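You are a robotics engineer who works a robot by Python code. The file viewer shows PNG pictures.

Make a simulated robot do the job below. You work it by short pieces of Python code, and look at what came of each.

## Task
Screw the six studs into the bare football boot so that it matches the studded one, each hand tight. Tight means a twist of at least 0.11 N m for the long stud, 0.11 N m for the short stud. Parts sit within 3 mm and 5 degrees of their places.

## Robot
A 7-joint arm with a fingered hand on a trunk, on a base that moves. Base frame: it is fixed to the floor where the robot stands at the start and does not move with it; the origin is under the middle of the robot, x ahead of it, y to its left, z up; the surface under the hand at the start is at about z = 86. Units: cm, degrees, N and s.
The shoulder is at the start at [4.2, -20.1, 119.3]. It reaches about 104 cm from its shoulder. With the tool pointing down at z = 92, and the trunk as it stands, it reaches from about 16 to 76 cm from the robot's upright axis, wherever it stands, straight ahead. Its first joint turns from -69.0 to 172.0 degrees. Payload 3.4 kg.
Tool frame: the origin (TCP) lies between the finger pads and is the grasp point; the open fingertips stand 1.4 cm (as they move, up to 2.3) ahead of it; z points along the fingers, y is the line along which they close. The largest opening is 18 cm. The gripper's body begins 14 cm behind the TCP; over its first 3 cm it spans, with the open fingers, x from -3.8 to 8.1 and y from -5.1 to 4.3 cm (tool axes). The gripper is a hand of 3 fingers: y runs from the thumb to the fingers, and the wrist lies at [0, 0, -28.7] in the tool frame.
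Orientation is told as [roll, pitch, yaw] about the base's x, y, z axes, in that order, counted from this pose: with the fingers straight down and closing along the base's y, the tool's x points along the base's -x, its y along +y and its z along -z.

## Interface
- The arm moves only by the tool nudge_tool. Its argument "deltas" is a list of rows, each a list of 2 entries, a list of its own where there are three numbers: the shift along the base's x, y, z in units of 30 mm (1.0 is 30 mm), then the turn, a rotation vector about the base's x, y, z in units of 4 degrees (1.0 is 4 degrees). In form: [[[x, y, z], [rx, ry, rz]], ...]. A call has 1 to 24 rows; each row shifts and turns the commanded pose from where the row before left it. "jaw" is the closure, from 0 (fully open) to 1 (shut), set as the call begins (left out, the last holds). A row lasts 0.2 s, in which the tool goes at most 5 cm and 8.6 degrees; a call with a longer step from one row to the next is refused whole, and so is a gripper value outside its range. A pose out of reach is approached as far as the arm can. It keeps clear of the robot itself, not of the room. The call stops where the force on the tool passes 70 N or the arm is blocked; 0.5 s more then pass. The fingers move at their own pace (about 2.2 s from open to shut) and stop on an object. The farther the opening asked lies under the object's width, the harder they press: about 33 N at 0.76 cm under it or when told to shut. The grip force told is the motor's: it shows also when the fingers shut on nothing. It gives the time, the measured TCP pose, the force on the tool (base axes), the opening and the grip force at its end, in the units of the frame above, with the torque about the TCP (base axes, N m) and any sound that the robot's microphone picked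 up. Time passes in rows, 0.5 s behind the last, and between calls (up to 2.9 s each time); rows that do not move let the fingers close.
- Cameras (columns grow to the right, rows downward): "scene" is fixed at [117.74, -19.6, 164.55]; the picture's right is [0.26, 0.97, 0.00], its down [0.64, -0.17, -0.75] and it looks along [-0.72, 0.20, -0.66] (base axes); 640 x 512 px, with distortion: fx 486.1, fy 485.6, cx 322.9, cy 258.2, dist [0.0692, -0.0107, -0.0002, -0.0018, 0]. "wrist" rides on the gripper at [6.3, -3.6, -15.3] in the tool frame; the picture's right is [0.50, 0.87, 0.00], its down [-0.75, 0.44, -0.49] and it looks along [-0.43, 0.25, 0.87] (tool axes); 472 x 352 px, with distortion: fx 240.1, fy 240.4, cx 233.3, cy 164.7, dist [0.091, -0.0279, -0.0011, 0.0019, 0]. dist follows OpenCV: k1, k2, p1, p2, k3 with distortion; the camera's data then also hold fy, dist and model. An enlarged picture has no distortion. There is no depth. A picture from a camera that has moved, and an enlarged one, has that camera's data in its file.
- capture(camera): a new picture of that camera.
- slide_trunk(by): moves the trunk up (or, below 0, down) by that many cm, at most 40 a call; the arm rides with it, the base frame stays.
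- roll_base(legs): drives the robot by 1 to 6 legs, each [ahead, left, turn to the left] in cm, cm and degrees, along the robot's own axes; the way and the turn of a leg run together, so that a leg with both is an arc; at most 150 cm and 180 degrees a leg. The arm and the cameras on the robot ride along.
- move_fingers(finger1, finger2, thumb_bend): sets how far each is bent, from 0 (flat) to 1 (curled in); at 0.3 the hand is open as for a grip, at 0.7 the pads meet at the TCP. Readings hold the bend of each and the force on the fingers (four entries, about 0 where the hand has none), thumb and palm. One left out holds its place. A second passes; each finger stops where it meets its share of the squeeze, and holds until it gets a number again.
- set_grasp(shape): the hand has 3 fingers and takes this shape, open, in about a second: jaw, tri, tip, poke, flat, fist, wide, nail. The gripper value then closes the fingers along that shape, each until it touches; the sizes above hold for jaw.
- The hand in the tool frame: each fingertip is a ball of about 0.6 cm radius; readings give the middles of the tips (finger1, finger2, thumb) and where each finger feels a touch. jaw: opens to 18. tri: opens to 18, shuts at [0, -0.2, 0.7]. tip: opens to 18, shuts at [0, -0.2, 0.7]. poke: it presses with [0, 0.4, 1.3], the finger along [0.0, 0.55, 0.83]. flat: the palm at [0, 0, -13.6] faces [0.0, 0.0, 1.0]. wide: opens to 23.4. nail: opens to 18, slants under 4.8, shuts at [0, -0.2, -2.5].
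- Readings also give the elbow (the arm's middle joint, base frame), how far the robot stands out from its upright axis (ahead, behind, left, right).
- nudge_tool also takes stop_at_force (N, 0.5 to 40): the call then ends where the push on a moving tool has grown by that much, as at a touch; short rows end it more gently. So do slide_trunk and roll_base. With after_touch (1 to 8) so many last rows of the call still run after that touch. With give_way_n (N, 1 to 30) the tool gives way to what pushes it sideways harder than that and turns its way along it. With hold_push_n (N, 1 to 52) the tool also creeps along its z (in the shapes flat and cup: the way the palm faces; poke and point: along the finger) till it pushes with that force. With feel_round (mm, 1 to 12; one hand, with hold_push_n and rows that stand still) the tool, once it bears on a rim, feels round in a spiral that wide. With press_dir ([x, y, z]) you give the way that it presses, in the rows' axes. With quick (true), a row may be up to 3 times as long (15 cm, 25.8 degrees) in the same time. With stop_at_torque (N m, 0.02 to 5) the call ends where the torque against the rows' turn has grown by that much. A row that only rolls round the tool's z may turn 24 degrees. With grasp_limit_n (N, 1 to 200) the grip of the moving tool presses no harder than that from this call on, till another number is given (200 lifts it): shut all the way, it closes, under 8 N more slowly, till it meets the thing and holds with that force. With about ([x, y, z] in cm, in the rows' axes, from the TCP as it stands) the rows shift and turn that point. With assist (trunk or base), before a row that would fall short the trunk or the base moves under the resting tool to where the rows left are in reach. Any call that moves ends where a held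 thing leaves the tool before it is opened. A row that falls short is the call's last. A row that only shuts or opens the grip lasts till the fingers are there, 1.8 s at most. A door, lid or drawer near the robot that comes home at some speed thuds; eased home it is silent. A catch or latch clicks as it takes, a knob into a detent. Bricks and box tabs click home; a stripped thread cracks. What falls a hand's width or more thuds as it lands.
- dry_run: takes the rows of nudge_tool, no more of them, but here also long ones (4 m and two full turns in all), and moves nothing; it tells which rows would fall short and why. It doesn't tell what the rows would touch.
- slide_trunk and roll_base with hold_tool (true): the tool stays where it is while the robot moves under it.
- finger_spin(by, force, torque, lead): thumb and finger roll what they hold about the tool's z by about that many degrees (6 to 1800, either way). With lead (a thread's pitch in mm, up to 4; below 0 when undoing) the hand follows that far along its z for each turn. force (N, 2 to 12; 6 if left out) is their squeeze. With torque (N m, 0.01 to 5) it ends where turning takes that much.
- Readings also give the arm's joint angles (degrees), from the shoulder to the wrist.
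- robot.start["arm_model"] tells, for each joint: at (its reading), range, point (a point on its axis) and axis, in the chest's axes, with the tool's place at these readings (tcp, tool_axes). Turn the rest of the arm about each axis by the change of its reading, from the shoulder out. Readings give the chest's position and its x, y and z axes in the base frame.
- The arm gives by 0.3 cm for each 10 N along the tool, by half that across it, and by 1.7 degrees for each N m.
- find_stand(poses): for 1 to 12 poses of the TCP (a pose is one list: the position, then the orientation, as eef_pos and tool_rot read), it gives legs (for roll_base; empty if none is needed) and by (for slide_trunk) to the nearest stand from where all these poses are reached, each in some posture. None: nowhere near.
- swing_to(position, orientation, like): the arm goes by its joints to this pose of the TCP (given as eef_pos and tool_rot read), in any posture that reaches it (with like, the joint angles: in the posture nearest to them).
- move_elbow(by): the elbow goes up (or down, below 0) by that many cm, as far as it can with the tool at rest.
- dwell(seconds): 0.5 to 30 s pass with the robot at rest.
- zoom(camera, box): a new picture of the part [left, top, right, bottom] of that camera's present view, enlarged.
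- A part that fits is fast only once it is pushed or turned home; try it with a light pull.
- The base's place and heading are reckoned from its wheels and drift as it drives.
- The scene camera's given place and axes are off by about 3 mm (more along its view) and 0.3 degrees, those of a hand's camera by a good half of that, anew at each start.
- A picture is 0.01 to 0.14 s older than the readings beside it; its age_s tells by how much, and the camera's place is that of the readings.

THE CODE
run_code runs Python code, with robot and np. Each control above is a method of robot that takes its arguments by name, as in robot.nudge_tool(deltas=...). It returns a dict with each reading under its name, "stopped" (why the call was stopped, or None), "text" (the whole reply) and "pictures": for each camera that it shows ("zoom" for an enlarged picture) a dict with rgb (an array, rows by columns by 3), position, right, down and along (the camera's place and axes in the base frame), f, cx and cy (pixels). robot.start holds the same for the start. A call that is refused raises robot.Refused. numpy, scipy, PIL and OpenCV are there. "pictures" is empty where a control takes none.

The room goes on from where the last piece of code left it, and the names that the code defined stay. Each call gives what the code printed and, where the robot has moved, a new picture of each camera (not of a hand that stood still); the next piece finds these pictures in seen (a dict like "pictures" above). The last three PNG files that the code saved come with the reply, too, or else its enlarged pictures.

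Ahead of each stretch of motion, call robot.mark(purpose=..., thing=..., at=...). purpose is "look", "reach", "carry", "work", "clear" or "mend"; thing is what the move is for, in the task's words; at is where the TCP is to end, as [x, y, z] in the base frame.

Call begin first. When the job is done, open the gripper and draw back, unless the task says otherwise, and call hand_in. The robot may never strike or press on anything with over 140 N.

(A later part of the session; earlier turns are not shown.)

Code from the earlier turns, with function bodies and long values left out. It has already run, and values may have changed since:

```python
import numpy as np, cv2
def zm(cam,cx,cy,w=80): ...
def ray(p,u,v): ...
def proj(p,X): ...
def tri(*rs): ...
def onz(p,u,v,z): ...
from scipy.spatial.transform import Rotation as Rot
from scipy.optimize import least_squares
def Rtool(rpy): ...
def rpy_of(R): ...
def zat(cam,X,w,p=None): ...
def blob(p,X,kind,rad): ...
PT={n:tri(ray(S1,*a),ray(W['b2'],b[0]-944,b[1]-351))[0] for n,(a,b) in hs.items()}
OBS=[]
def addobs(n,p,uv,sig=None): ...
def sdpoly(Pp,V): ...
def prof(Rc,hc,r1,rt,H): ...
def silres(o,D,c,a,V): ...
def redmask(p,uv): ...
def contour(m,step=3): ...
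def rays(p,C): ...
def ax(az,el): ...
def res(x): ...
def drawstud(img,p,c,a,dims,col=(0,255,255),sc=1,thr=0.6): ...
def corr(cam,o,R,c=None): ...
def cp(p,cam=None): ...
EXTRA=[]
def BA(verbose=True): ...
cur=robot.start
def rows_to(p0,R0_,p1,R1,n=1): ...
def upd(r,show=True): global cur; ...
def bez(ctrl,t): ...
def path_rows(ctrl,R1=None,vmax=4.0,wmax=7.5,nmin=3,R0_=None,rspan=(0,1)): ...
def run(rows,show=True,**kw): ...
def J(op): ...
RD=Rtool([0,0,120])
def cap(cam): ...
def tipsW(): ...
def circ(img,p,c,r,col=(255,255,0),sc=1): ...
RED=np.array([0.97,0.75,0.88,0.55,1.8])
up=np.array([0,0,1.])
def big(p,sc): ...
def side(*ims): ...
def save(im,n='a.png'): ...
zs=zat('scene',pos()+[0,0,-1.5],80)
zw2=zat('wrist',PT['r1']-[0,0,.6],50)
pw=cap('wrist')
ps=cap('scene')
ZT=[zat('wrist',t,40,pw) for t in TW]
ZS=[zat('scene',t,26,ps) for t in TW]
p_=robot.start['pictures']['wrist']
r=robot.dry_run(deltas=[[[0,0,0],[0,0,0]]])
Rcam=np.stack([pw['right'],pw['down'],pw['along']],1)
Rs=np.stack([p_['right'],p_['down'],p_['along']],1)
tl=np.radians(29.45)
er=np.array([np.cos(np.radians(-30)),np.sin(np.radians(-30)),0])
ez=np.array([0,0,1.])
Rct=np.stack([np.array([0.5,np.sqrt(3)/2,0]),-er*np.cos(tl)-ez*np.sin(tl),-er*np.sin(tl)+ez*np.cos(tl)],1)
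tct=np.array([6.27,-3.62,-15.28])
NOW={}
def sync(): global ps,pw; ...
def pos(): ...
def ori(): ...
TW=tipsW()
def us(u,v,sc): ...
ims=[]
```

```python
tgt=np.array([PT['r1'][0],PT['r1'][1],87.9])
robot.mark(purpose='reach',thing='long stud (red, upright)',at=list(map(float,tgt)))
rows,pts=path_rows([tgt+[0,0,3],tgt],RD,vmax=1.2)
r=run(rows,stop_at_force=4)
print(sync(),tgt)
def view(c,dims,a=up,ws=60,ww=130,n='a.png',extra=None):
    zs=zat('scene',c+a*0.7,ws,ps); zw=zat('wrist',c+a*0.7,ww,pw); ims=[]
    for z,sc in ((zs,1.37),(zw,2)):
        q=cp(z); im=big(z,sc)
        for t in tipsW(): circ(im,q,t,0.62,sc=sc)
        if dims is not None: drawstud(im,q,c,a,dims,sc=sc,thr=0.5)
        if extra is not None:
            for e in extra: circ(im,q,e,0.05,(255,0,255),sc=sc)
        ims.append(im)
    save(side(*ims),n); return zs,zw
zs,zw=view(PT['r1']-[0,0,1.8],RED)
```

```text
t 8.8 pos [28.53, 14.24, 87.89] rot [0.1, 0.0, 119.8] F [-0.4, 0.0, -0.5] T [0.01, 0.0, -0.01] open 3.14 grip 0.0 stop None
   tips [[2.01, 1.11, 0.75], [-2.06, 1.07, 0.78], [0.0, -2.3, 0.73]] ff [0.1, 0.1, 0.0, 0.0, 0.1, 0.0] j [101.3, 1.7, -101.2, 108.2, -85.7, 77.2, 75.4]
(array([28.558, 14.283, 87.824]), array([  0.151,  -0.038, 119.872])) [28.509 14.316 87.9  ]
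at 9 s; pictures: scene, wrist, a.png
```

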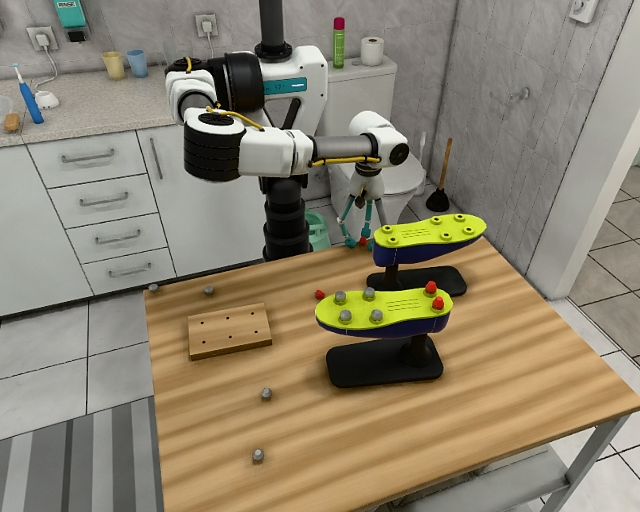

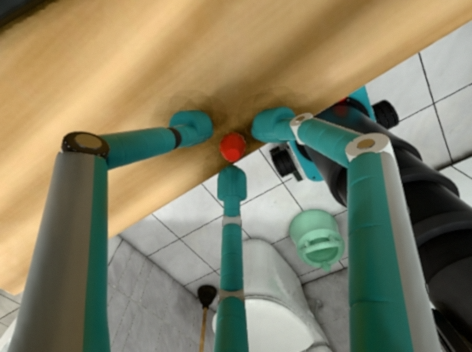

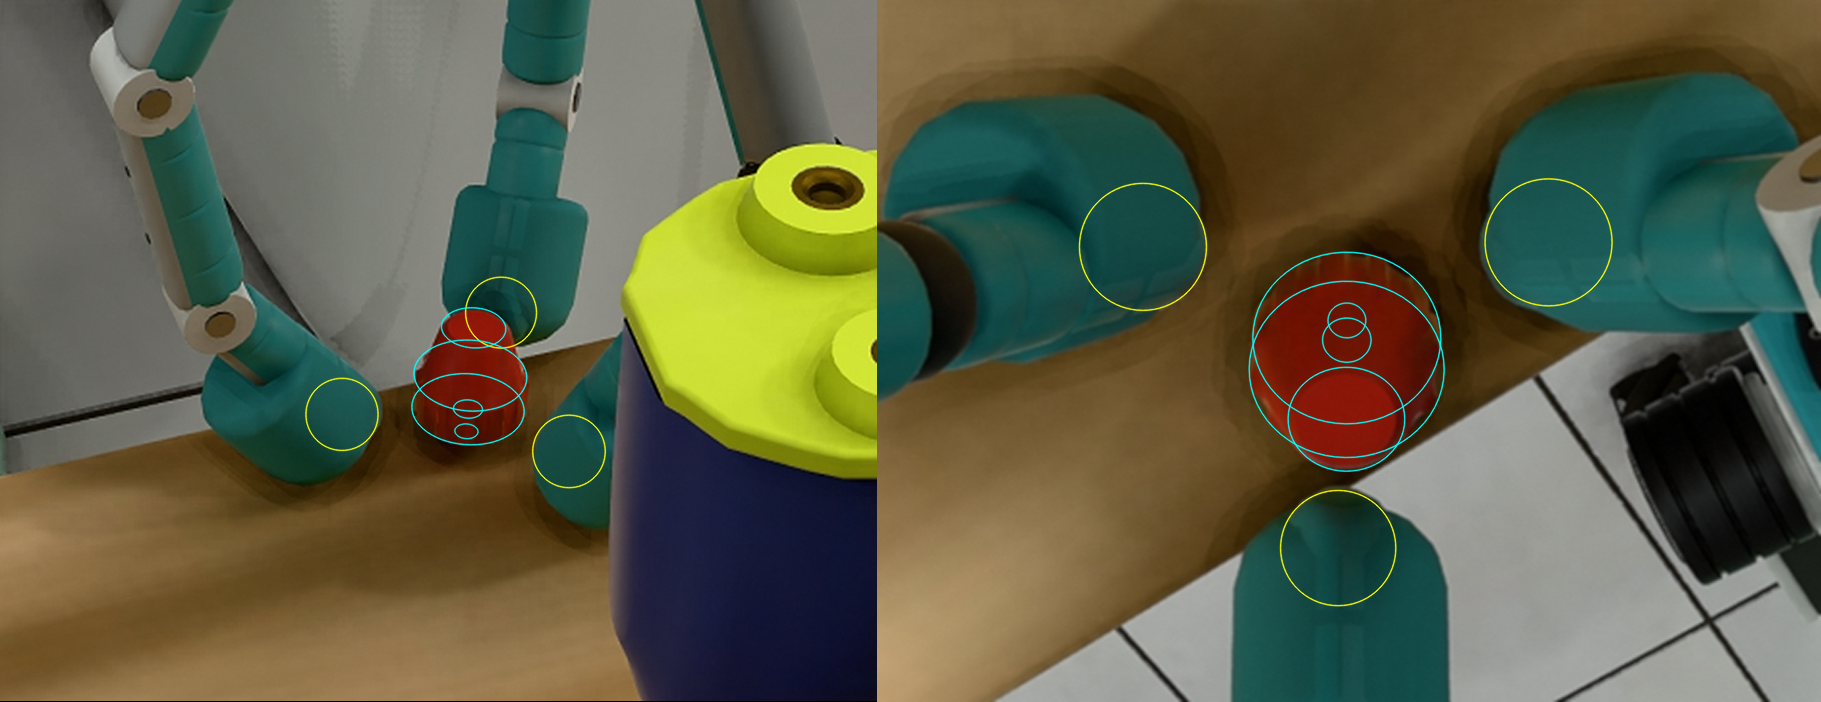

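```python
Z=[[0,0,0],[0,0,0]]
r=run([Z],jaw=1.0,grasp_limit_n=7)
print(r['text'])
print(sync())
zs,zw=view(PT['r1']-[0,0,1.8],RED)
```

```text
t 9.9 pos [28.52, 14.21, 87.85] rot [0.1, 0.0, 119.8] F [-0.9, 0.2, -0.8] T [-0.01, 0.01, -0.02] open 1.47 grip 6.9 stop None
   tips [[1.28, 0.7, 0.7], [-1.16, 0.71, 0.73], [-0.05, -1.23, 0.76]] ff [6.0, 6.3, 0.0, 0.0, 6.5, 0.1] j [101.3, 1.7, -101.3, 108.3, -85.7, 77.2, 75.4]
clock: 9.9
eef_pos: [28.52, 14.21, 87.85]
tool_rot: [0.1, 0.0, 119.8]
wrist_force: [-0.9, 0.2, -0.8]
mean force: [-0.22, 0.23, 0.24]
wrist_torque: [-0.01, 0.01, -0.02]
opening: 1.47
gripper_force: 6.9
shape: tip
bend: [0.67, 0.67, 0.67]
finger forces: [6.0, 6.3, 0.0, 0.0, 6.5, 0.1]
fingertips: [[1.28, 0.7, 0.7], [-1.16, 0.71, 0.73], [-0.05, -1.23, 0.76]]
touch: [[0.91, 0.51, 0.64], [-0.76, 0.51, 0.68], [-0.04, -0.87, 0.67]]
joint angles: [101.3, 1.7, -101.3, 108.3, -85.7, 77.2, 75.4]
elbow: [42.68, -18.22, 123.36]
joints allow a turn about the tool's z of: [90.0, -250.0]
trunk travel left (down, up): [-30.0, 24.2]
robot x, y, heading: [-0.32, -0.09, -0.4]
stands out: [47.9, 25.5, 23.7, 26.7]
chest position: [0.74, -0.14, 119.59]
chest axes: [[0.9982, 0.0001, -0.0603], [0.0, 1.0, 0.0014], [0.0603, -0.0014, 0.9982]]
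(array([28.55 , 14.26 , 87.792]), array([  0.153,  -0.024, 119.862]))
at 10 s; pictures: scene, wrist, a.png
```

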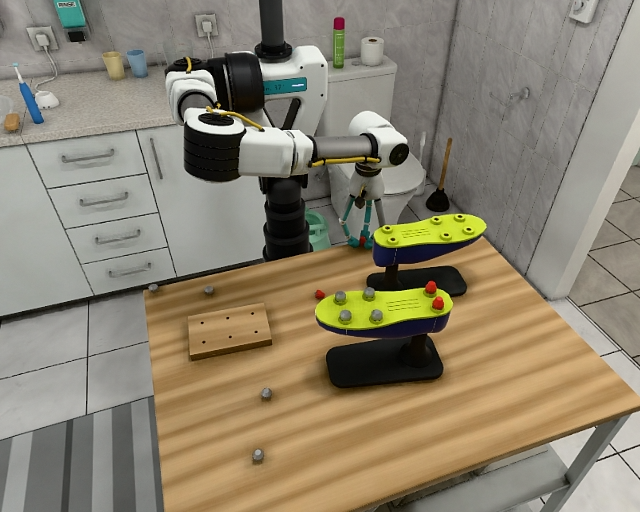

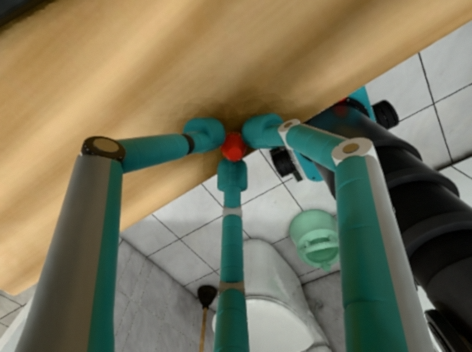

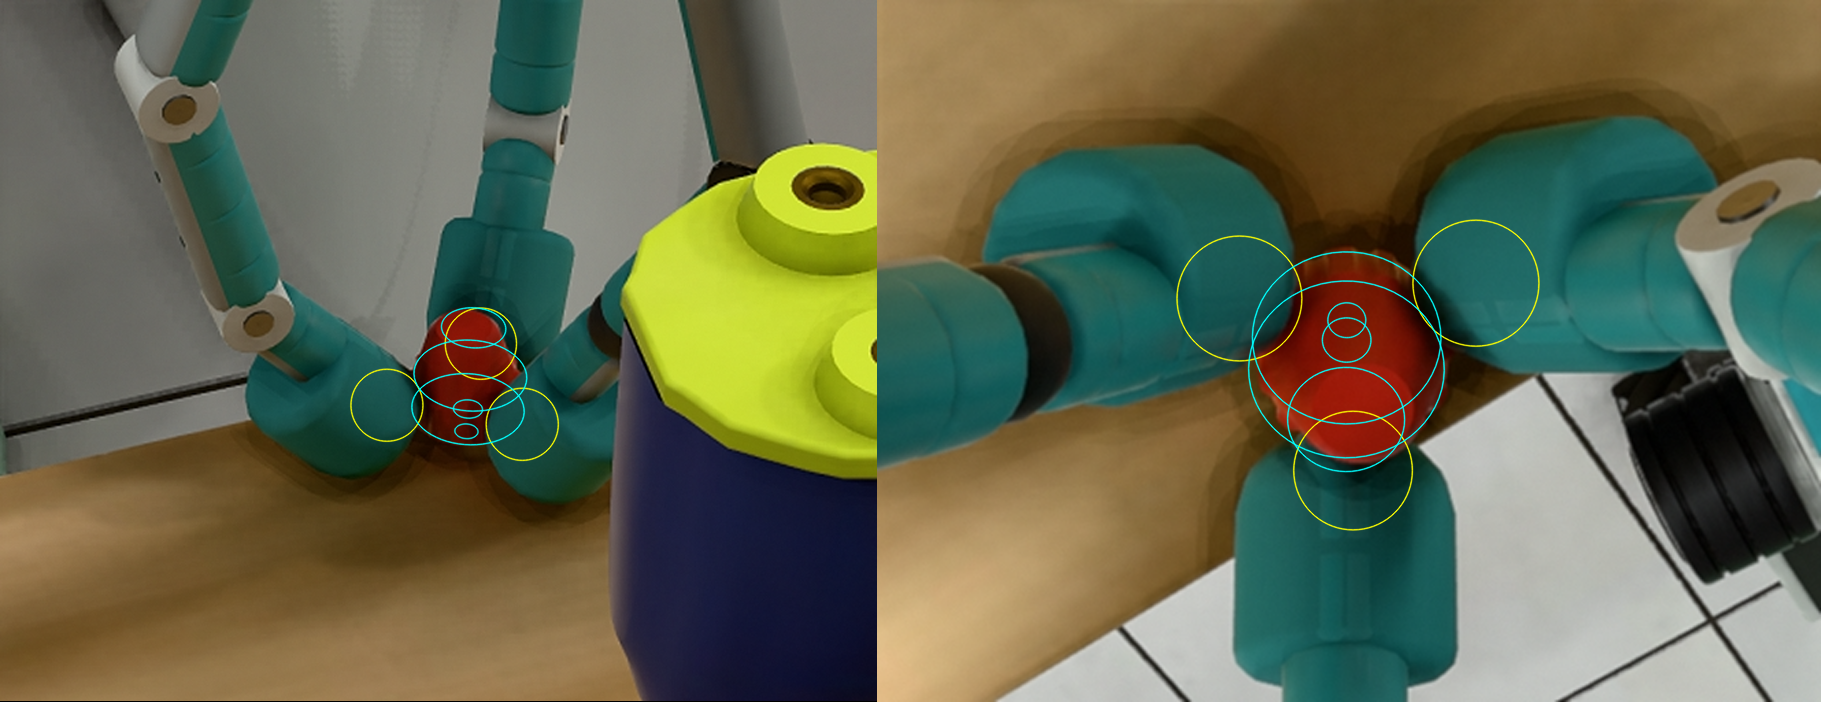

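```python
S=PT['h2'].copy(); tgt=S+[0,0,3.6]
rows,pts=path_rows([pos()+[0,0,22],[33,14.1,116],S+[0,0,10],tgt],RD,vmax=3.5)
print(len(rows));print(pts)
robot.mark(purpose='carry',thing='long stud (red) to heel socket',at=list(map(float,tgt)))
r=run(rows)
print(sync(),cur.get('touch'))
def held_guess(hgrip=0.5):
    T=np.array(cur['touch']); 
    A=2*(T[1:,:2]-T[0,:2]); b=(T[1:,:2]**2).sum(1)-(T[0,:2]**2).sum()
    c=np.linalg.solve(A,b)
    return pos()+ori()@np.array([c[0],c[1],T[:,2].mean()+hgrip])
c=held_guess();print(c)
zs,zw=view(c,RED,extra=[S],ws=50,ww=110)
```

```text
15
[[ 28.55   14.26   87.792]
 [ 28.552  14.26   88.353]
 [ 28.569  14.26   90.036]
 [ 28.656  14.256  92.839]
 [ 28.885  14.247  96.196]
 [ 29.306  14.23   99.534]
 [ 30.013  14.2   102.823]
 [ 31.148  14.15  105.986]
 [ 32.914  14.07  108.839]
 [ 35.466  13.952 111.001]
 [ 38.635  13.801 112.062]
 [ 41.978  13.639 111.944]
 [ 45.098  13.485 110.737]
 [ 47.12   13.384 108.831]
 [ 47.723  13.354 107.273]
 [ 47.767  13.352 106.715]]
t 13.4 pos [47.73, 13.43, 106.7] rot [-0.1, 0.0, 120.3] F [0.4, 0.1, 0.1] T [0.03, 0.04, -0.01] open 1.51 grip 4.8 stop None
   tips [[1.14, 0.82, 0.68], [-1.21, 0.61, 0.74], [-0.03, -1.32, 0.66]] ff [4.1, 5.4, 0.0, 0.0, 5.0, 0.0] j [110.6, 6.0, -89.6, 76.4, -74.0, 96.1, 41.0]
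(array([ 47.803,  13.396, 106.812]), array([  0.017,  -0.099, 120.312])) [[0.83, 0.69, 0.61], [-0.9, 0.37, 0.68], [0.02, -0.86, 0.69]]
[ 47.723  13.304 105.652]
at 13 s; pictures: scene, wrist, a.png
```

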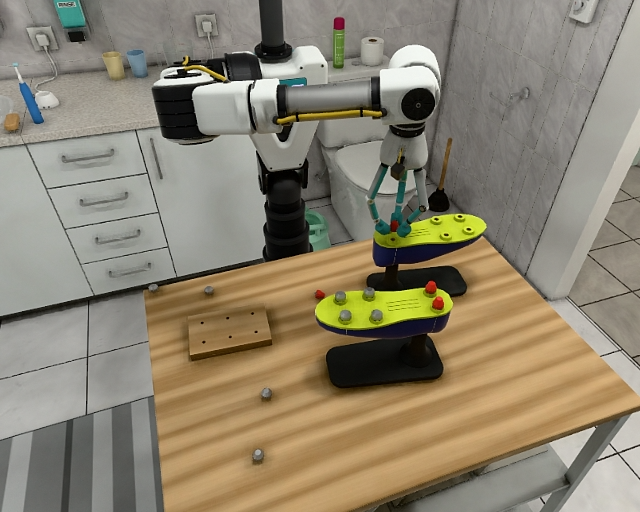

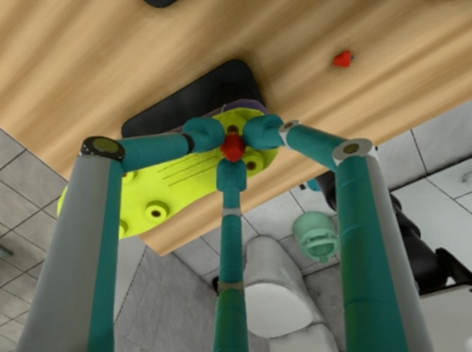

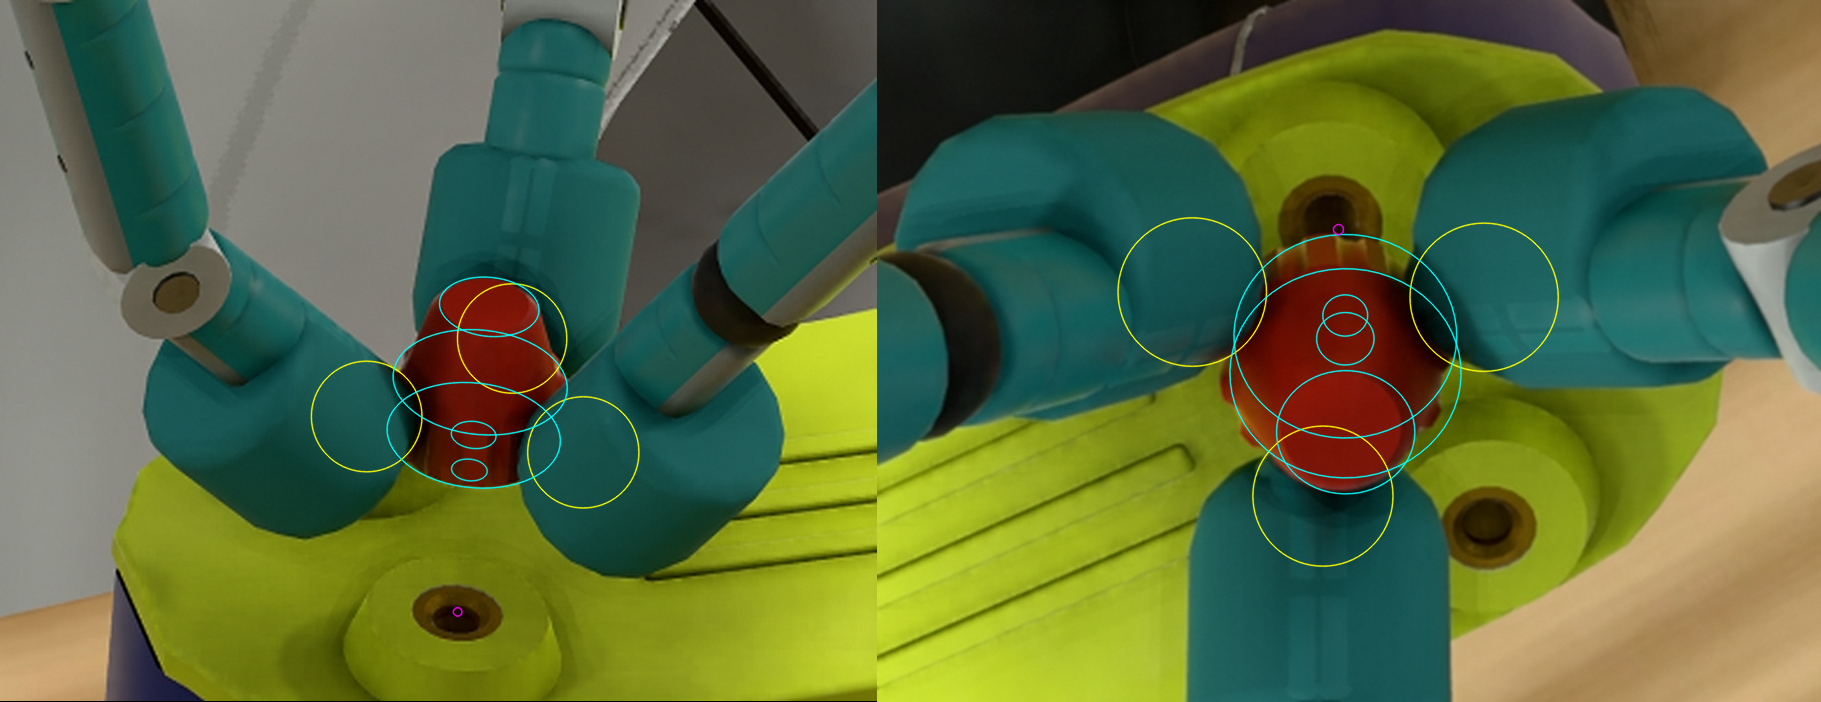

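```python
def obs_holes(names,cam='wrist',add=True,w=40):
    p=pw if cam=='wrist' else ps; ims=[];out={}
    for n in names:
        u,v=proj(cp(p),PT[n])[0]
        z=zat(cam,PT[n],w,cp(p)); q=cp(z)
        c,sz=blob(q,PT[n],'dark',0.45 if n[0]!='b' else 0.3)
        print(n,c,proj(q,PT[n])[0],sz); out[n]=(z,c)
        im=z['rgb'].copy(); cv2.drawMarker(im,tuple(np.round(c).astype(int)),(255,0,255),0,14,1); ims.append(im)
        if add: addobs(n,z,c)
    return ims,out
for n in PT: print(n,proj(cp(pw),PT[n])[0],end='; ')
print()
ims,o=obs_holes(['h1','f1'])
zh=zat('wrist',PT['h2'],30,cp(pw))
save(side(*ims,big(zh,2)))
zs=zat('scene',c+up*0.7,20,cp(ps)); zw=zat('wrist',c+up*0.9,45,cp(pw))
save(side(np.clip(big(zs,1.37)*1.6,0,255).astype(np.uint8),np.clip(big(zw,2)*1.6,0,255).astype(np.uint8)),'b.png')
R2w2=zat('wrist',np.array([43.6,-1.2,87]),36,cp(pw)); save(big(R2w2,2),'c.png')
```

```text
h1 [251.904 166.143]; h2 [233.593 130.907]; f1 [156.95  214.231]; f2 [122.453 173.598]; f3 [114.527 230.888]; f4 [ 83.434 200.251]; b2 [545.412 -79.363]; b3 [490.517 -49.593]; b4 [ 560.954 -136.855]; b5 [ 537.805 -136.844]; b6 [ 486.088 -109.864]; g3 [ 414.619 -220.243]; g4 [-597.621 2852.927]; r1 [284.492 193.333]; g1 [649.852   1.547]; g2 [576.145   7.963]; t0 [300.869 200.512]; t1 [284.944 217.366]; t2 [275.055 200.399]; 
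h1 [193.781 180.368] [236.322 175.33 ] [1.196 1.469]
f1 [222.165 169.631] [234.41  175.727] [0.751 1.042]
at 13 s; pictures: a.png, b.png, c.png
```

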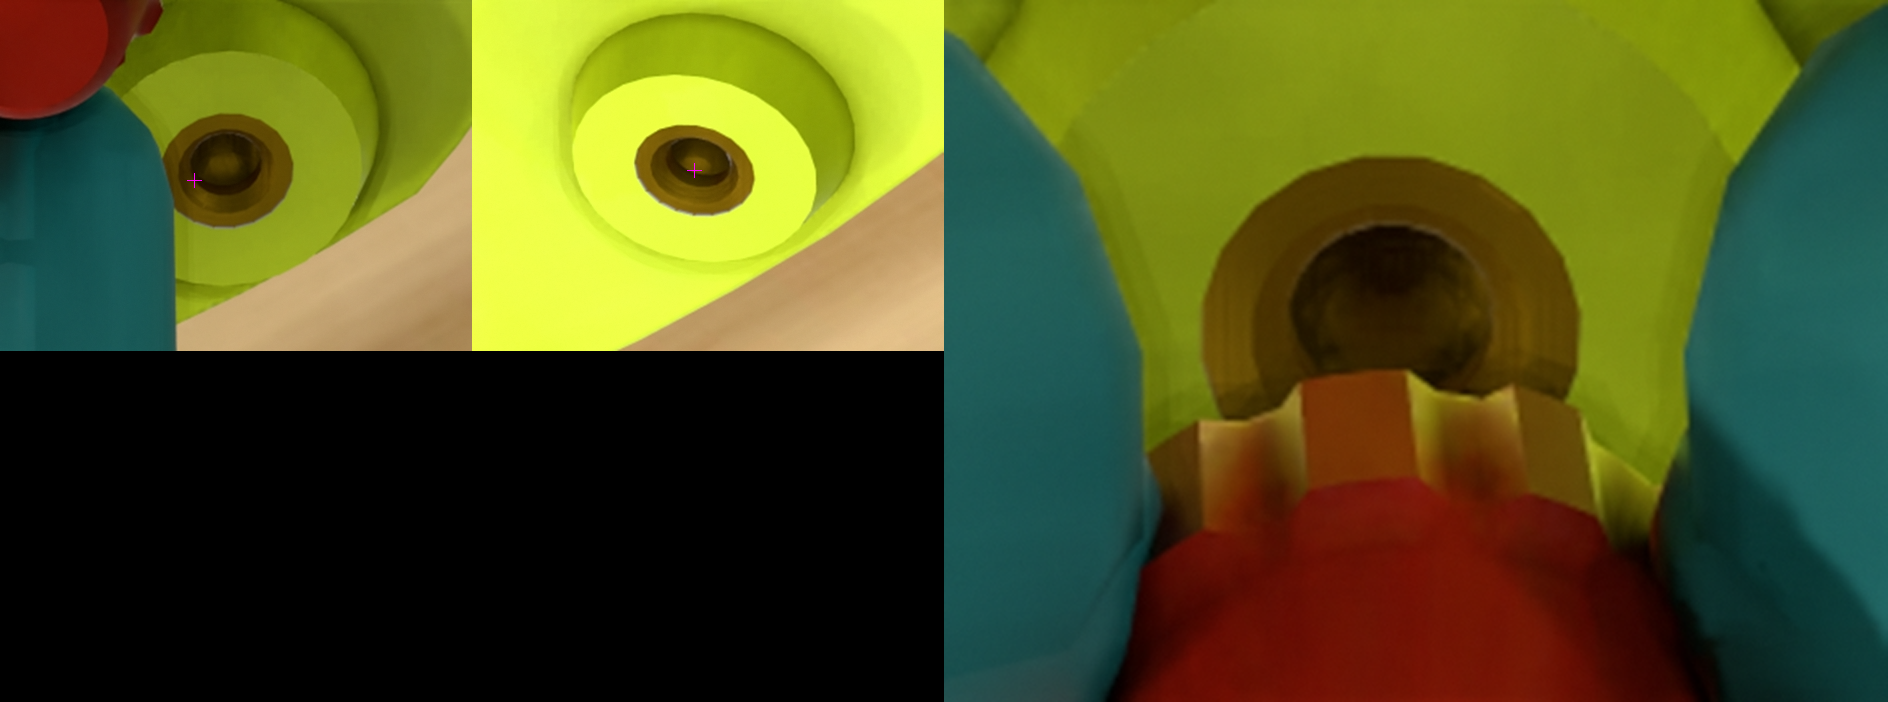

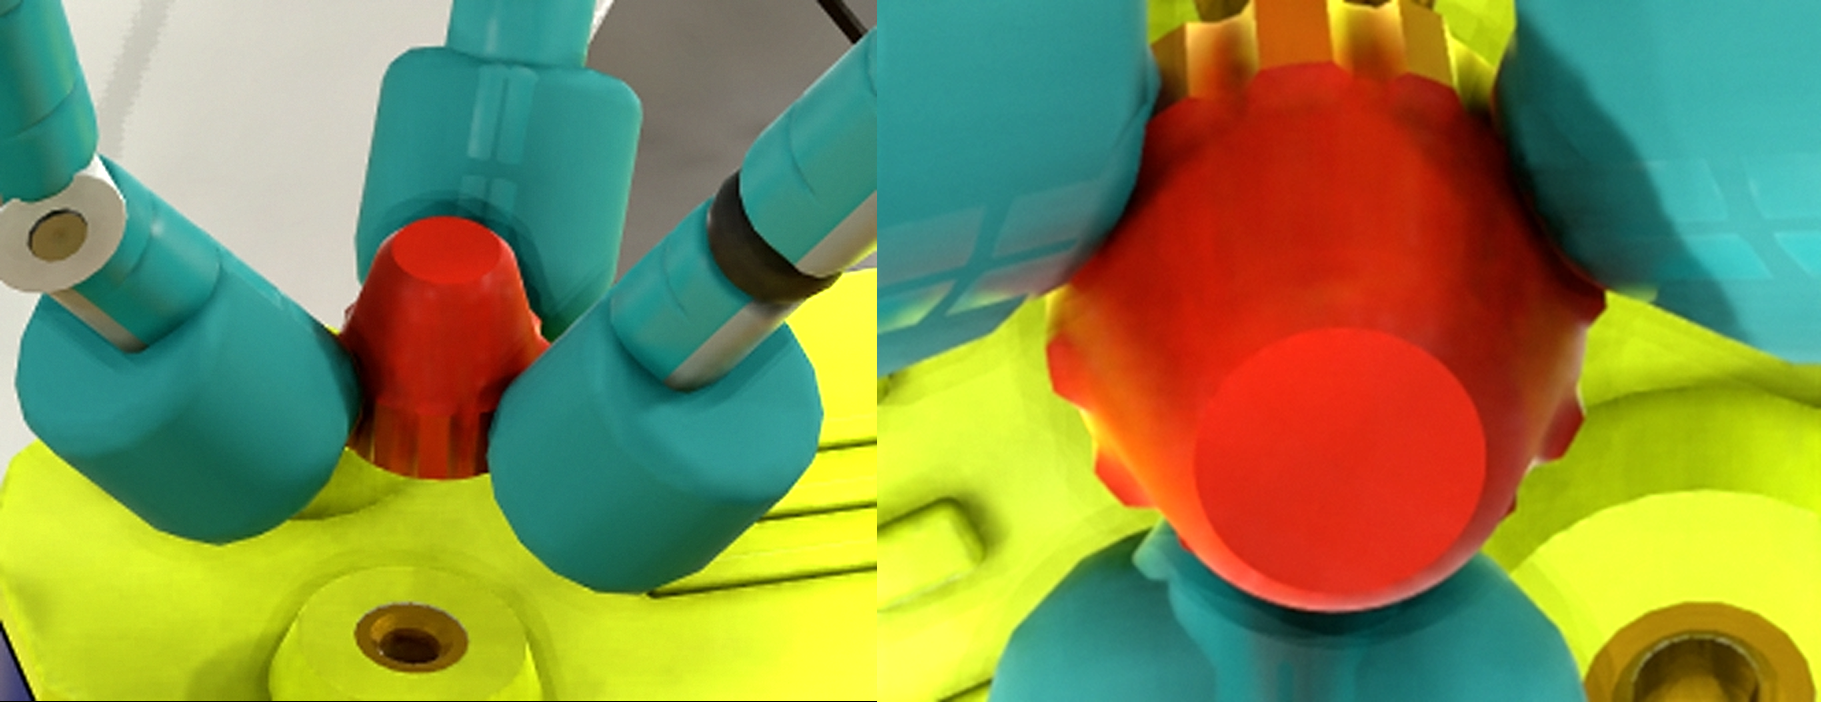

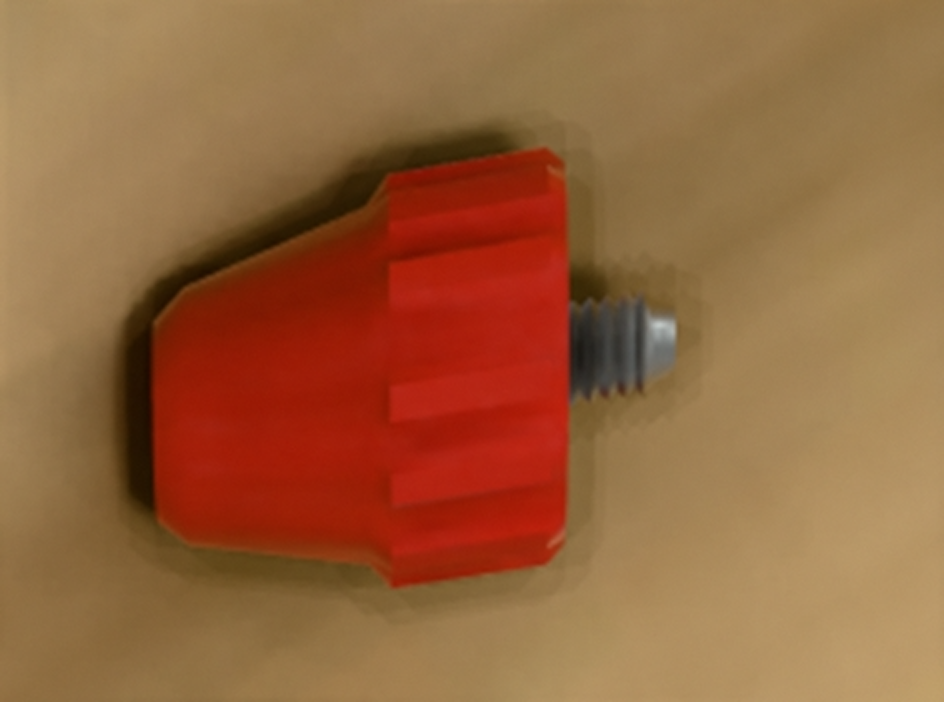

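```python
del OBS[-2]
addobs('h1',o['h1'][0],(228,170.3)); addobs('h2',zh,us(1391-944,334,2))
s=BA()
print(np.round(s.fun[len(OBS)*2-6:len(OBS)*2],2))
RED=np.array([1.0,0.8,0.88,0.5,1.9])
def fit_circles(items,c0,a0=up,prior=None):
    """items: (picture, Nx2 pixels, radius(or 0 for centre), height)"""
    e1=np.cross(a0,[0.3,0.5,0.2]);e1/=np.linalg.norm(e1);e2=np.cross(a0,e1)
    def A(x): a=a0+x[3]*e1+x[4]*e2; return a/np.linalg.norm(a)
    def f(x):
        a=A(x); out=[]
        for p,U,r,h in items:
            o_,D=rays(cp(p),np.array(U,float)); cc=x[:3]+h*a
            if r==0: out+=list(np.cross(cc-o_,D[0])*2)
            else:
                t=((cc-o_)@a)/(D@a); X=o_+t[:,None]*D
                out+=list((np.linalg.norm(X-cc,axis=1)-r)*np.abs(D@a))
        out+=list(x[3:5]*0.01)
        if prior is not None: out+=list(prior(x[:3],a))
        return np.array(out)
    s=least_squares(f,np.r_[c0,0,0],loss='soft_l1',f_scale=0.02)
    return s.x[:3],A(s.x),s.fun
Uw=[us(u-877,v,2) for u,v in [(1257,68),(1333,62),(1405,75),(1452,85),(1187,100),(1047,350),(1052,392),(1095,470),(1128,503),(1562,458),(1585,420),(1605,295),(1603,315)]]
items=[(zs,[us(447,250,1.37)],0,1.9),(zw,[us(1341-877,461,2)],0,1.9),(zw,Uw,1.0,0.8),(zs,[us(u,v,1.37) for u,v in [(440,479),(400,474),(480,474)]],1.0,0.06),(zs,[us(u,v,1.37) for u,v in [(432,415),(341,338),(550,343)]],1.0,0.8)]
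c1,a1,f=fit_circles(items,c); print(c1,a1,np.degrees(np.arccos(a1[2])),f)
print('thread tip',c1-0.5*a1,'socket',PT['h2'],'in tool',ori().T@(c1-pos()))
ims=[]
for z,sc in ((zs,1.37),(zw,2)):
    im=np.clip(big(z,sc)*1.6,0,255).astype(np.uint8); drawstud(im,cp(z),c1,a1,RED,sc=sc,thr=0.5); ims.append(im)
save(side(*ims))
```

```text
b2 [ 46.392 -21.386  87.898] [0.069 0.062 0.09 ]
b3 [ 46.441 -16.191  87.898] [0.062 0.053 0.089]
b4 [ 51.559 -26.631  87.894] [0.077 0.073 0.09 ]
b5 [ 51.606 -21.436  87.894] [0.07  0.064 0.09 ]
b6 [ 51.648 -16.241  87.896] [0.062 0.055 0.089]
f1 [ 43.783  24.701 103.036] [0.033 0.037 0.065]
f2 [ 49.168  24.353 103.032] [0.035 0.039 0.065]
f3 [ 44.188  29.888 103.034] [0.041 0.045 0.065]
f4 [ 48.687  29.6   103.032] [0.04  0.047 0.066]
g1 [ 32.043 -36.348  87.669] [0.14  0.09  0.101]
g2 [ 35.875 -24.553  87.669] [0.116 0.07  0.101]
g3 [ 65.686 -16.544  87.671] [0.08  0.065 0.099]
g4 [ 76.793 -19.761  87.668] [0.093 0.079 0.1  ]
h1 [ 43.988  13.648 103.033] [0.026 0.021 0.064]
h2 [ 47.788  13.411 103.03 ] [0.025 0.022 0.065]
r1 [28.471 14.339 88.368] [0.043 0.03  0.094]
t0 [28.9   12.17  92.191] [0.023 0.022 0.025]
t1 [26.916 15.699 92.135] [0.023 0.022 0.024]
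t2 [30.862 15.609 92.207] [0.022 0.022 0.024]
cal [ 0.268 -0.253 -0.213] [ 0.036  0.192 -0.098] [ 0.046 -0.062 -0.045] [ 0.066 -0.153 -0.109] rms 0.3407420321591347 max 1.4939886648579055
[ 1.49  0.35 -0.23 -0.01 -0.06  0.15]
[ 47.695  13.452 105.489] [ 0.007 -0.06   0.998] 3.468092952352876 [-0.009 -0.017  0.001 -0.005 -0.018 -0.002 -0.003 -0.013 -0.026 -0.006
 -0.019 -0.026 -0.017 -0.032 -0.041 -0.023 -0.019 -0.023 -0.033 -0.024
 -0.021 -0.031 -0.013 -0.065 -0.027 -0.     0.   ]
thread tip [ 47.691  13.482 104.989] socket [ 47.788  13.411 103.03 ] in tool [-0.1    0.065  1.324]
at 13 s; pictures: a.png
```

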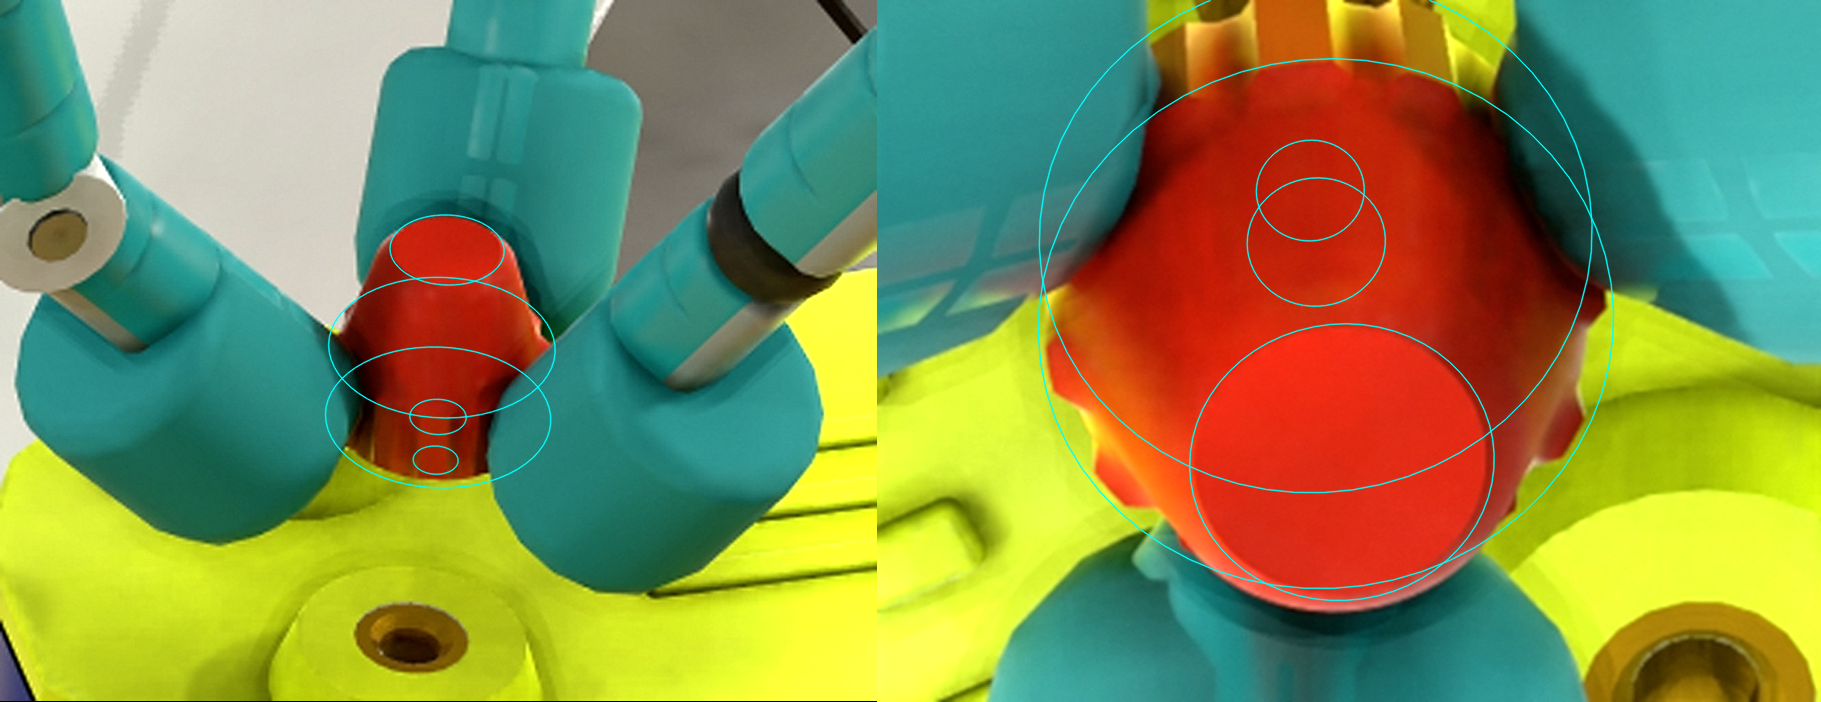

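```python
RED=np.array([0.975,0.8,0.88,0.48,1.88])
items=[(p,U,(0.975 if r else 0),(1.88 if r==0 else h)) for p,U,r,h in items]
c1,a1,f=fit_circles(items,c); print(c1,a1,np.degrees(np.arccos(a1[2])),np.std(f))
def insert(c1,a1,S,frac=0.7,depth=0.35,yawR=None):
    ct=ori().T@(c1-0.5*a1-pos())
    rv=np.cross(a1,up); R1=Rot.from_rotvec(rv*frac).as_matrix()@ori()
    p_touch=S-R1@ct
    p1=p_touch+[0,0,0.15]
    rows,pts=path_rows([p1+[0,0,0.5],p1],R1,vmax=0.45)
    n=int(np.ceil((0.15+depth)/0.06))
    rows+=[[[0,0,-0.06/3],[0,0,0]]]*n
    robot.mark(purpose='carry',thing='stud into its socket',at=list(map(float,p_touch)))
    r=run(rows,stop_at_force=2.5)
    sync(); tip=pos()+ori()@ct
    print('tip rel socket',tip-S,'rot',rpy_of(ori()),cur.get('touch'))
    return ct
a_t=ori().T@a1
ct=insert(c1,a1,PT['h2'])
print(cur['text'][:300])
a=ori()@a_t
zs,zw=view(pos()+ori()@ct+0.5*a,RED,a=a,extra=[PT['h2']],ws=36,ww=90)
```

```text
[ 47.717  13.438 105.505] [ 0.001 -0.055  0.998] 3.1433370557991887 0.011342099712198836
t 17.3 pos [47.65, 13.48, 104.62] rot [0.7, 1.7, 120.2] F [0.2, 1.0, 1.6] T [0.02, 0.0, 0.03] open 1.55 grip 6.1 stop stopped in row 17: the force on the tool changed by as much as was asked; the commanded pose now lies on the row's line, as far along as the tool got
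   tips [[1.16, 0.67, 0.7], [-1.22, 0.69, 0.77], [-0.03, -1.32, 0.66]] ff [6.0, 6.1, 0.0, 0.1, 6.7, 0.0] j [109.6, 4.8, -91.2, 76.3, -75.3, 95.8, 41.5]
tip rel socket [-0.025 -0.1   -0.147] rot [  0.901   1.789 120.344] [[0.92, 0.42, 0.7], [-0.83, 0.47, 0.74], [0.0, -0.91, 0.67]]
clock: 17.3
eef_pos: [47.65, 13.48, 104.62]
tool_rot: [0.7, 1.7, 120.2]
wrist_force: [0.2, 1.0, 1.6]
wrist_torque: [0.02, 0.0, 0.03]
opening: 1.55
gripper_force: 6.1
shape: tip
bend: [0.67, 0.67, 0.67]
finger forces: [6.0, 6.1, 0.0, 0.1, 6.7, 0.0]
fingertips: [[1.16, 0.67, 0.7], [-1.22, 0.69, 0.77],
at 17 s; pictures: scene, wrist, a.png
```

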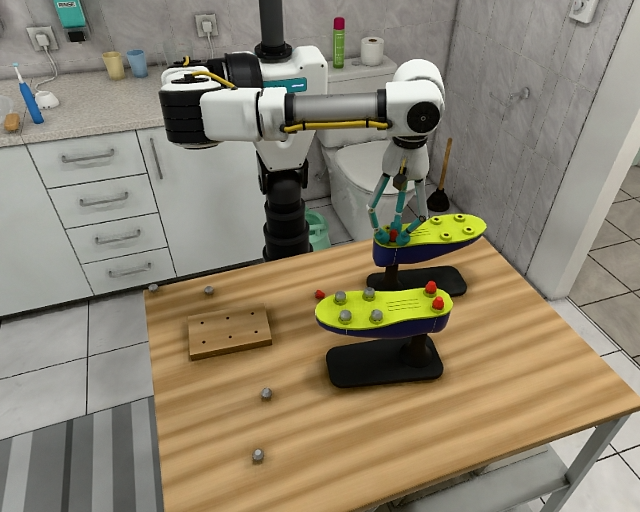

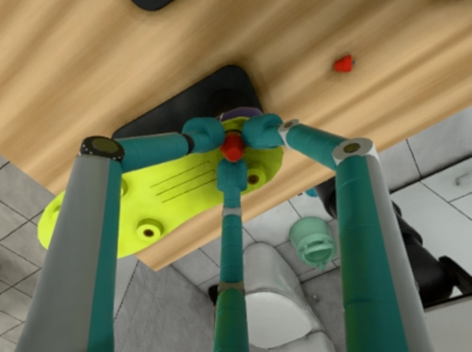

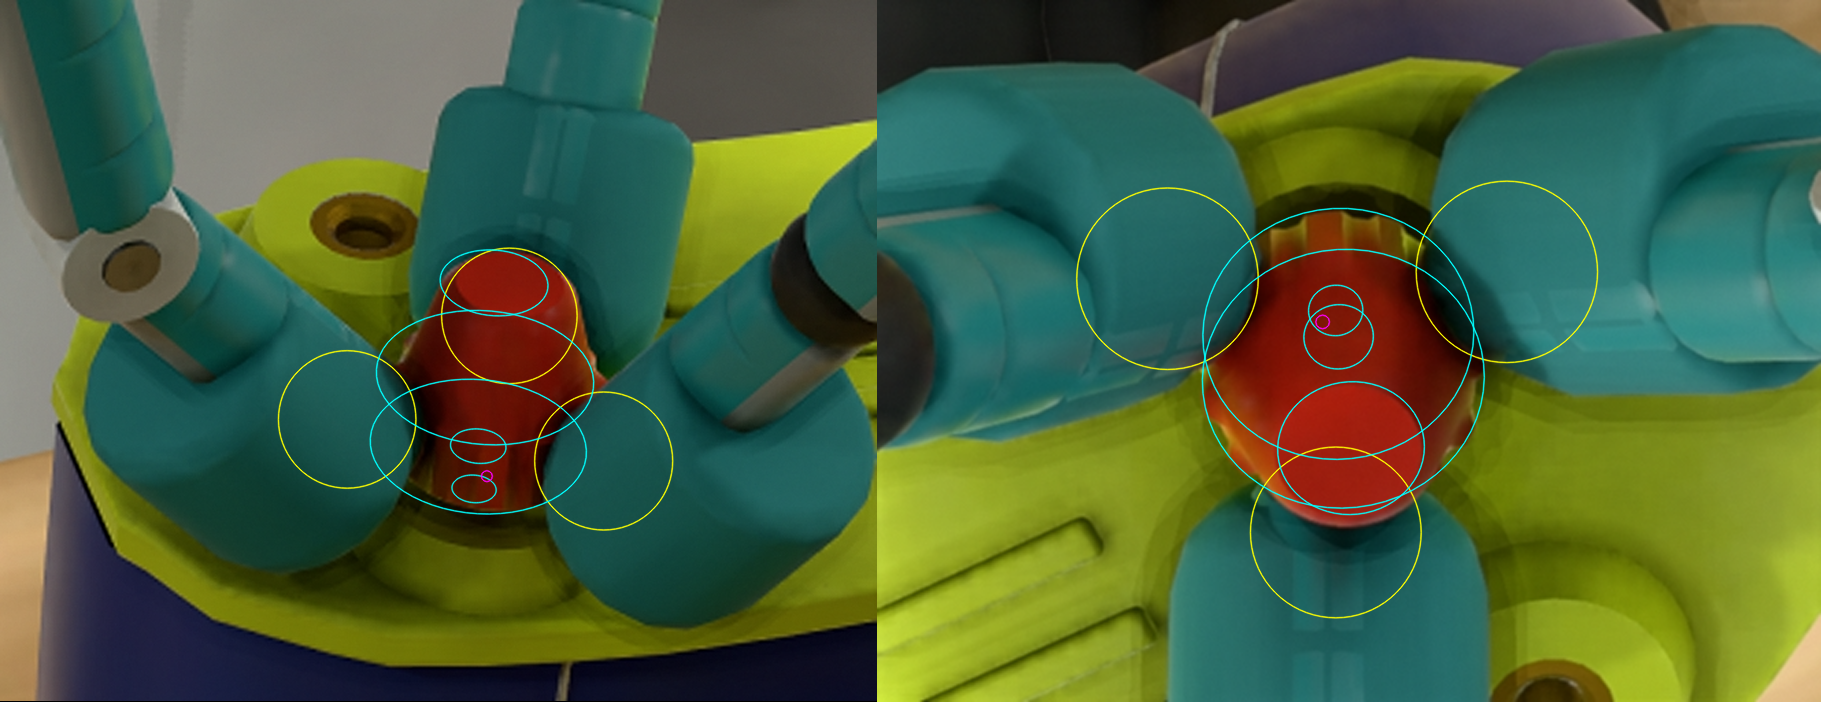

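```python
print(pos(),cur['eef_pos'])
ims,o=obs_holes(['f1'],add=False)
zh=zat('wrist',PT['h1'],40,cp(pw)); im=zh['rgb'].copy(); circ(im,cp(zh),PT['h1'],0.03,(255,0,255))
zs=zat('scene',PT['h2']+up*1.0,20,cp(ps)); zw=zat('wrist',PT['h2']+up*1.0,52,cp(pw))
ims2=[]
for z,sc in ((zs,1.37),(zw,2)):
    im2=np.clip(big(z,sc)*1.6,0,255).astype(np.uint8); drawstud(im2,cp(z),PT['h2']+up*0.35,up,RED,sc=sc,thr=0.5); ims2.append(im2)
save(side(*ims2)); save(side(ims[0],im),'b.png')
```

```text
[ 47.843  13.308 104.691] [47.65, 13.48, 104.62]
f1 [249.444 173.22 ] [234.483 175.414] [0.74  1.051]
at 17 s; pictures: a.png, b.png
```

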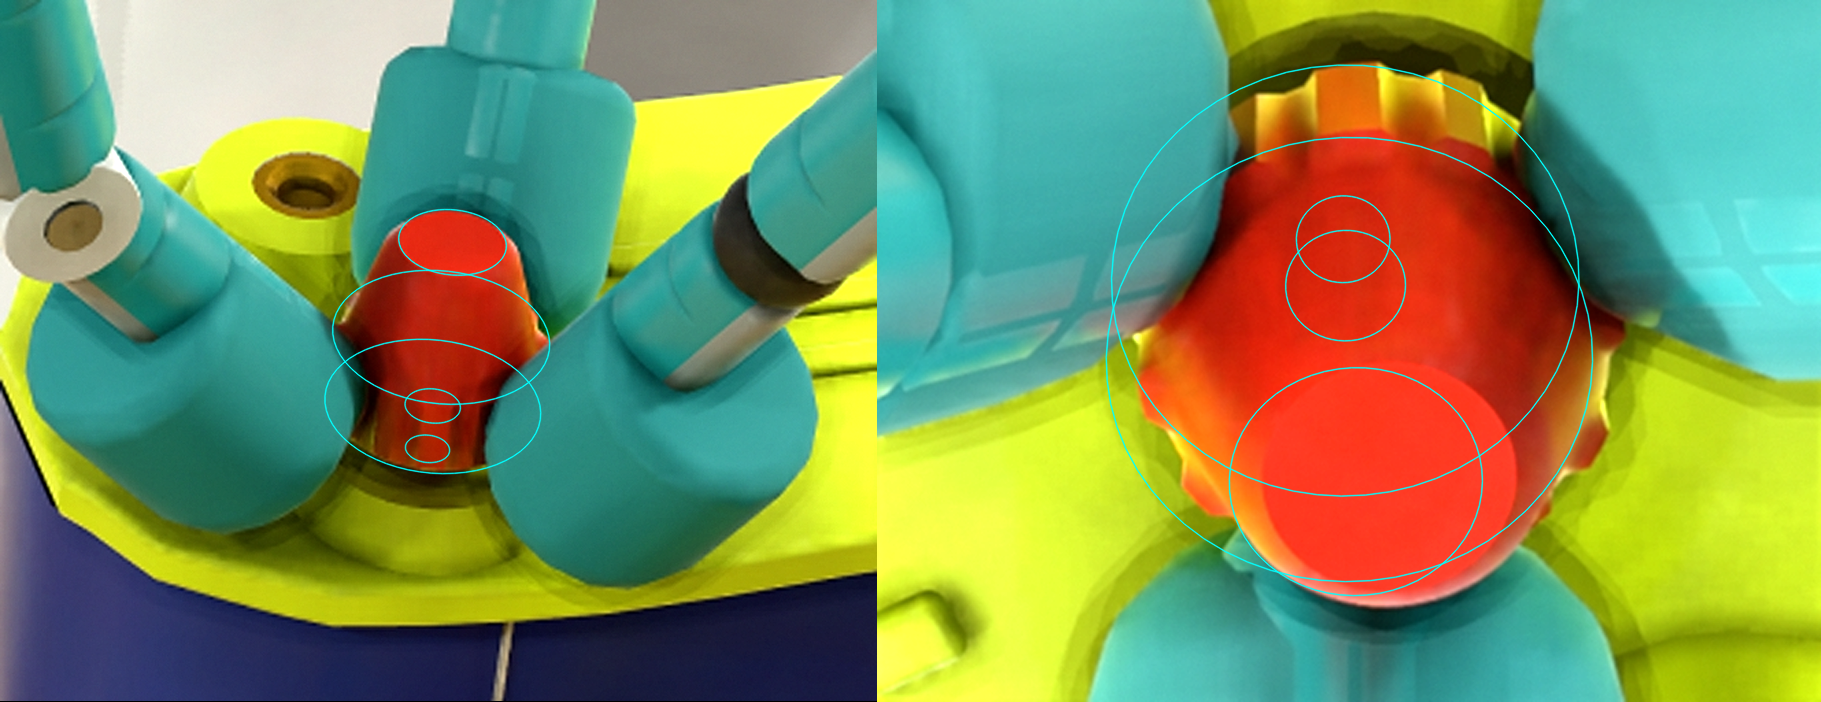

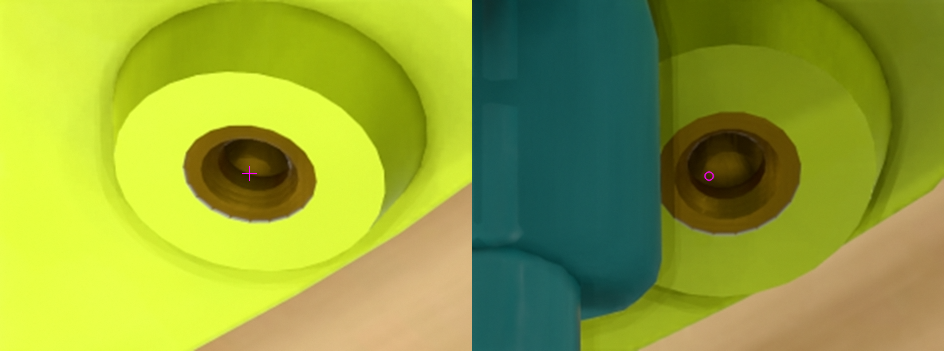

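```python
robot.mark(purpose='work',thing='screw in the long stud (red)',at=list(map(float,pos()-[0,0,0.35])))
r=upd(robot.finger_spin(by=360,force=6,torque=0.16,lead=0.8))
print(r['text'])
print(sync())
def look(S,dims,gap,n='a.png',ws=20,ww=60):
    zs=zat('scene',S+up*0.8,ws,cp(ps)); zw=zat('wrist',S+up*0.8,ww,cp(pw)); ims2=[]
    for z,sc in ((zs,1.37),(zw,2)):
        im2=np.clip(big(z,sc)*1.4,0,255).astype(np.uint8)
        if dims is not None: drawstud(im2,cp(z),S+up*gap,up,dims,sc=sc,thr=0.5)
        ims2.append(im2)
    save(side(*ims2),n); return zs,zw
zs,zw=look(PT['h2'],RED,0.35)
```

```text
t 44.6 pos [47.71, 13.43, 104.56] rot [1.0, 2.1, 120.1] F [-0.1, -0.6, 0.9] T [-0.01, 0.01, -0.04] open 2.22 grip 0.1 stop None
   tips [[1.59, 0.83, 0.82], [-1.61, 0.89, 0.79], [0.04, -1.74, 0.67]] ff [0.0, 0.0, 0.0, 0.1, 0.1, 0.1] j [107.2, 4.3, -88.0, 75.8, -78.3, 98.4, 42.2]
clock: 44.6
eef_pos: [47.71, 13.43, 104.56]
tool_rot: [1.0, 2.1, 120.1]
wrist_force: [-0.1, -0.6, 0.9]
mean force: [0.2, -0.03, -0.18]
wrist_torque: [-0.01, 0.01, -0.04]
opening: 2.22
gripper_force: 0.1
shape: tip
bend: [0.65, 0.65, 0.65]
finger forces: [0.0, 0.0, 0.0, 0.1, 0.1, 0.1]
fingertips: [[1.59, 0.83, 0.82], [-1.61, 0.89, 0.79], [0.04, -1.74, 0.67]]
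joint angles: [107.2, 4.3, -88.0, 75.8, -78.3, 98.4, 42.2]
elbow: [41.75, -19.72, 128.19]
trunk travel left (down, up): [-30.0, 24.3]
robot x, y, heading: [-0.32, -0.09, -0.4]
stands out: [58.7, 25.5, 23.7, 27.3]
chest position: [0.94, -0.21, 119.64]
chest axes: [[0.9981, 0.0001, -0.0612], [0.0, 1.0, 0.0016], [0.0612, -0.0016, 0.9981]]
fingers rolled: 360.0
strokes: 4
(array([ 47.701,  13.49 , 104.612]), array([  1.114,   2.117, 120.103]))
at 45 s; pictures: scene, wrist, a.png
```

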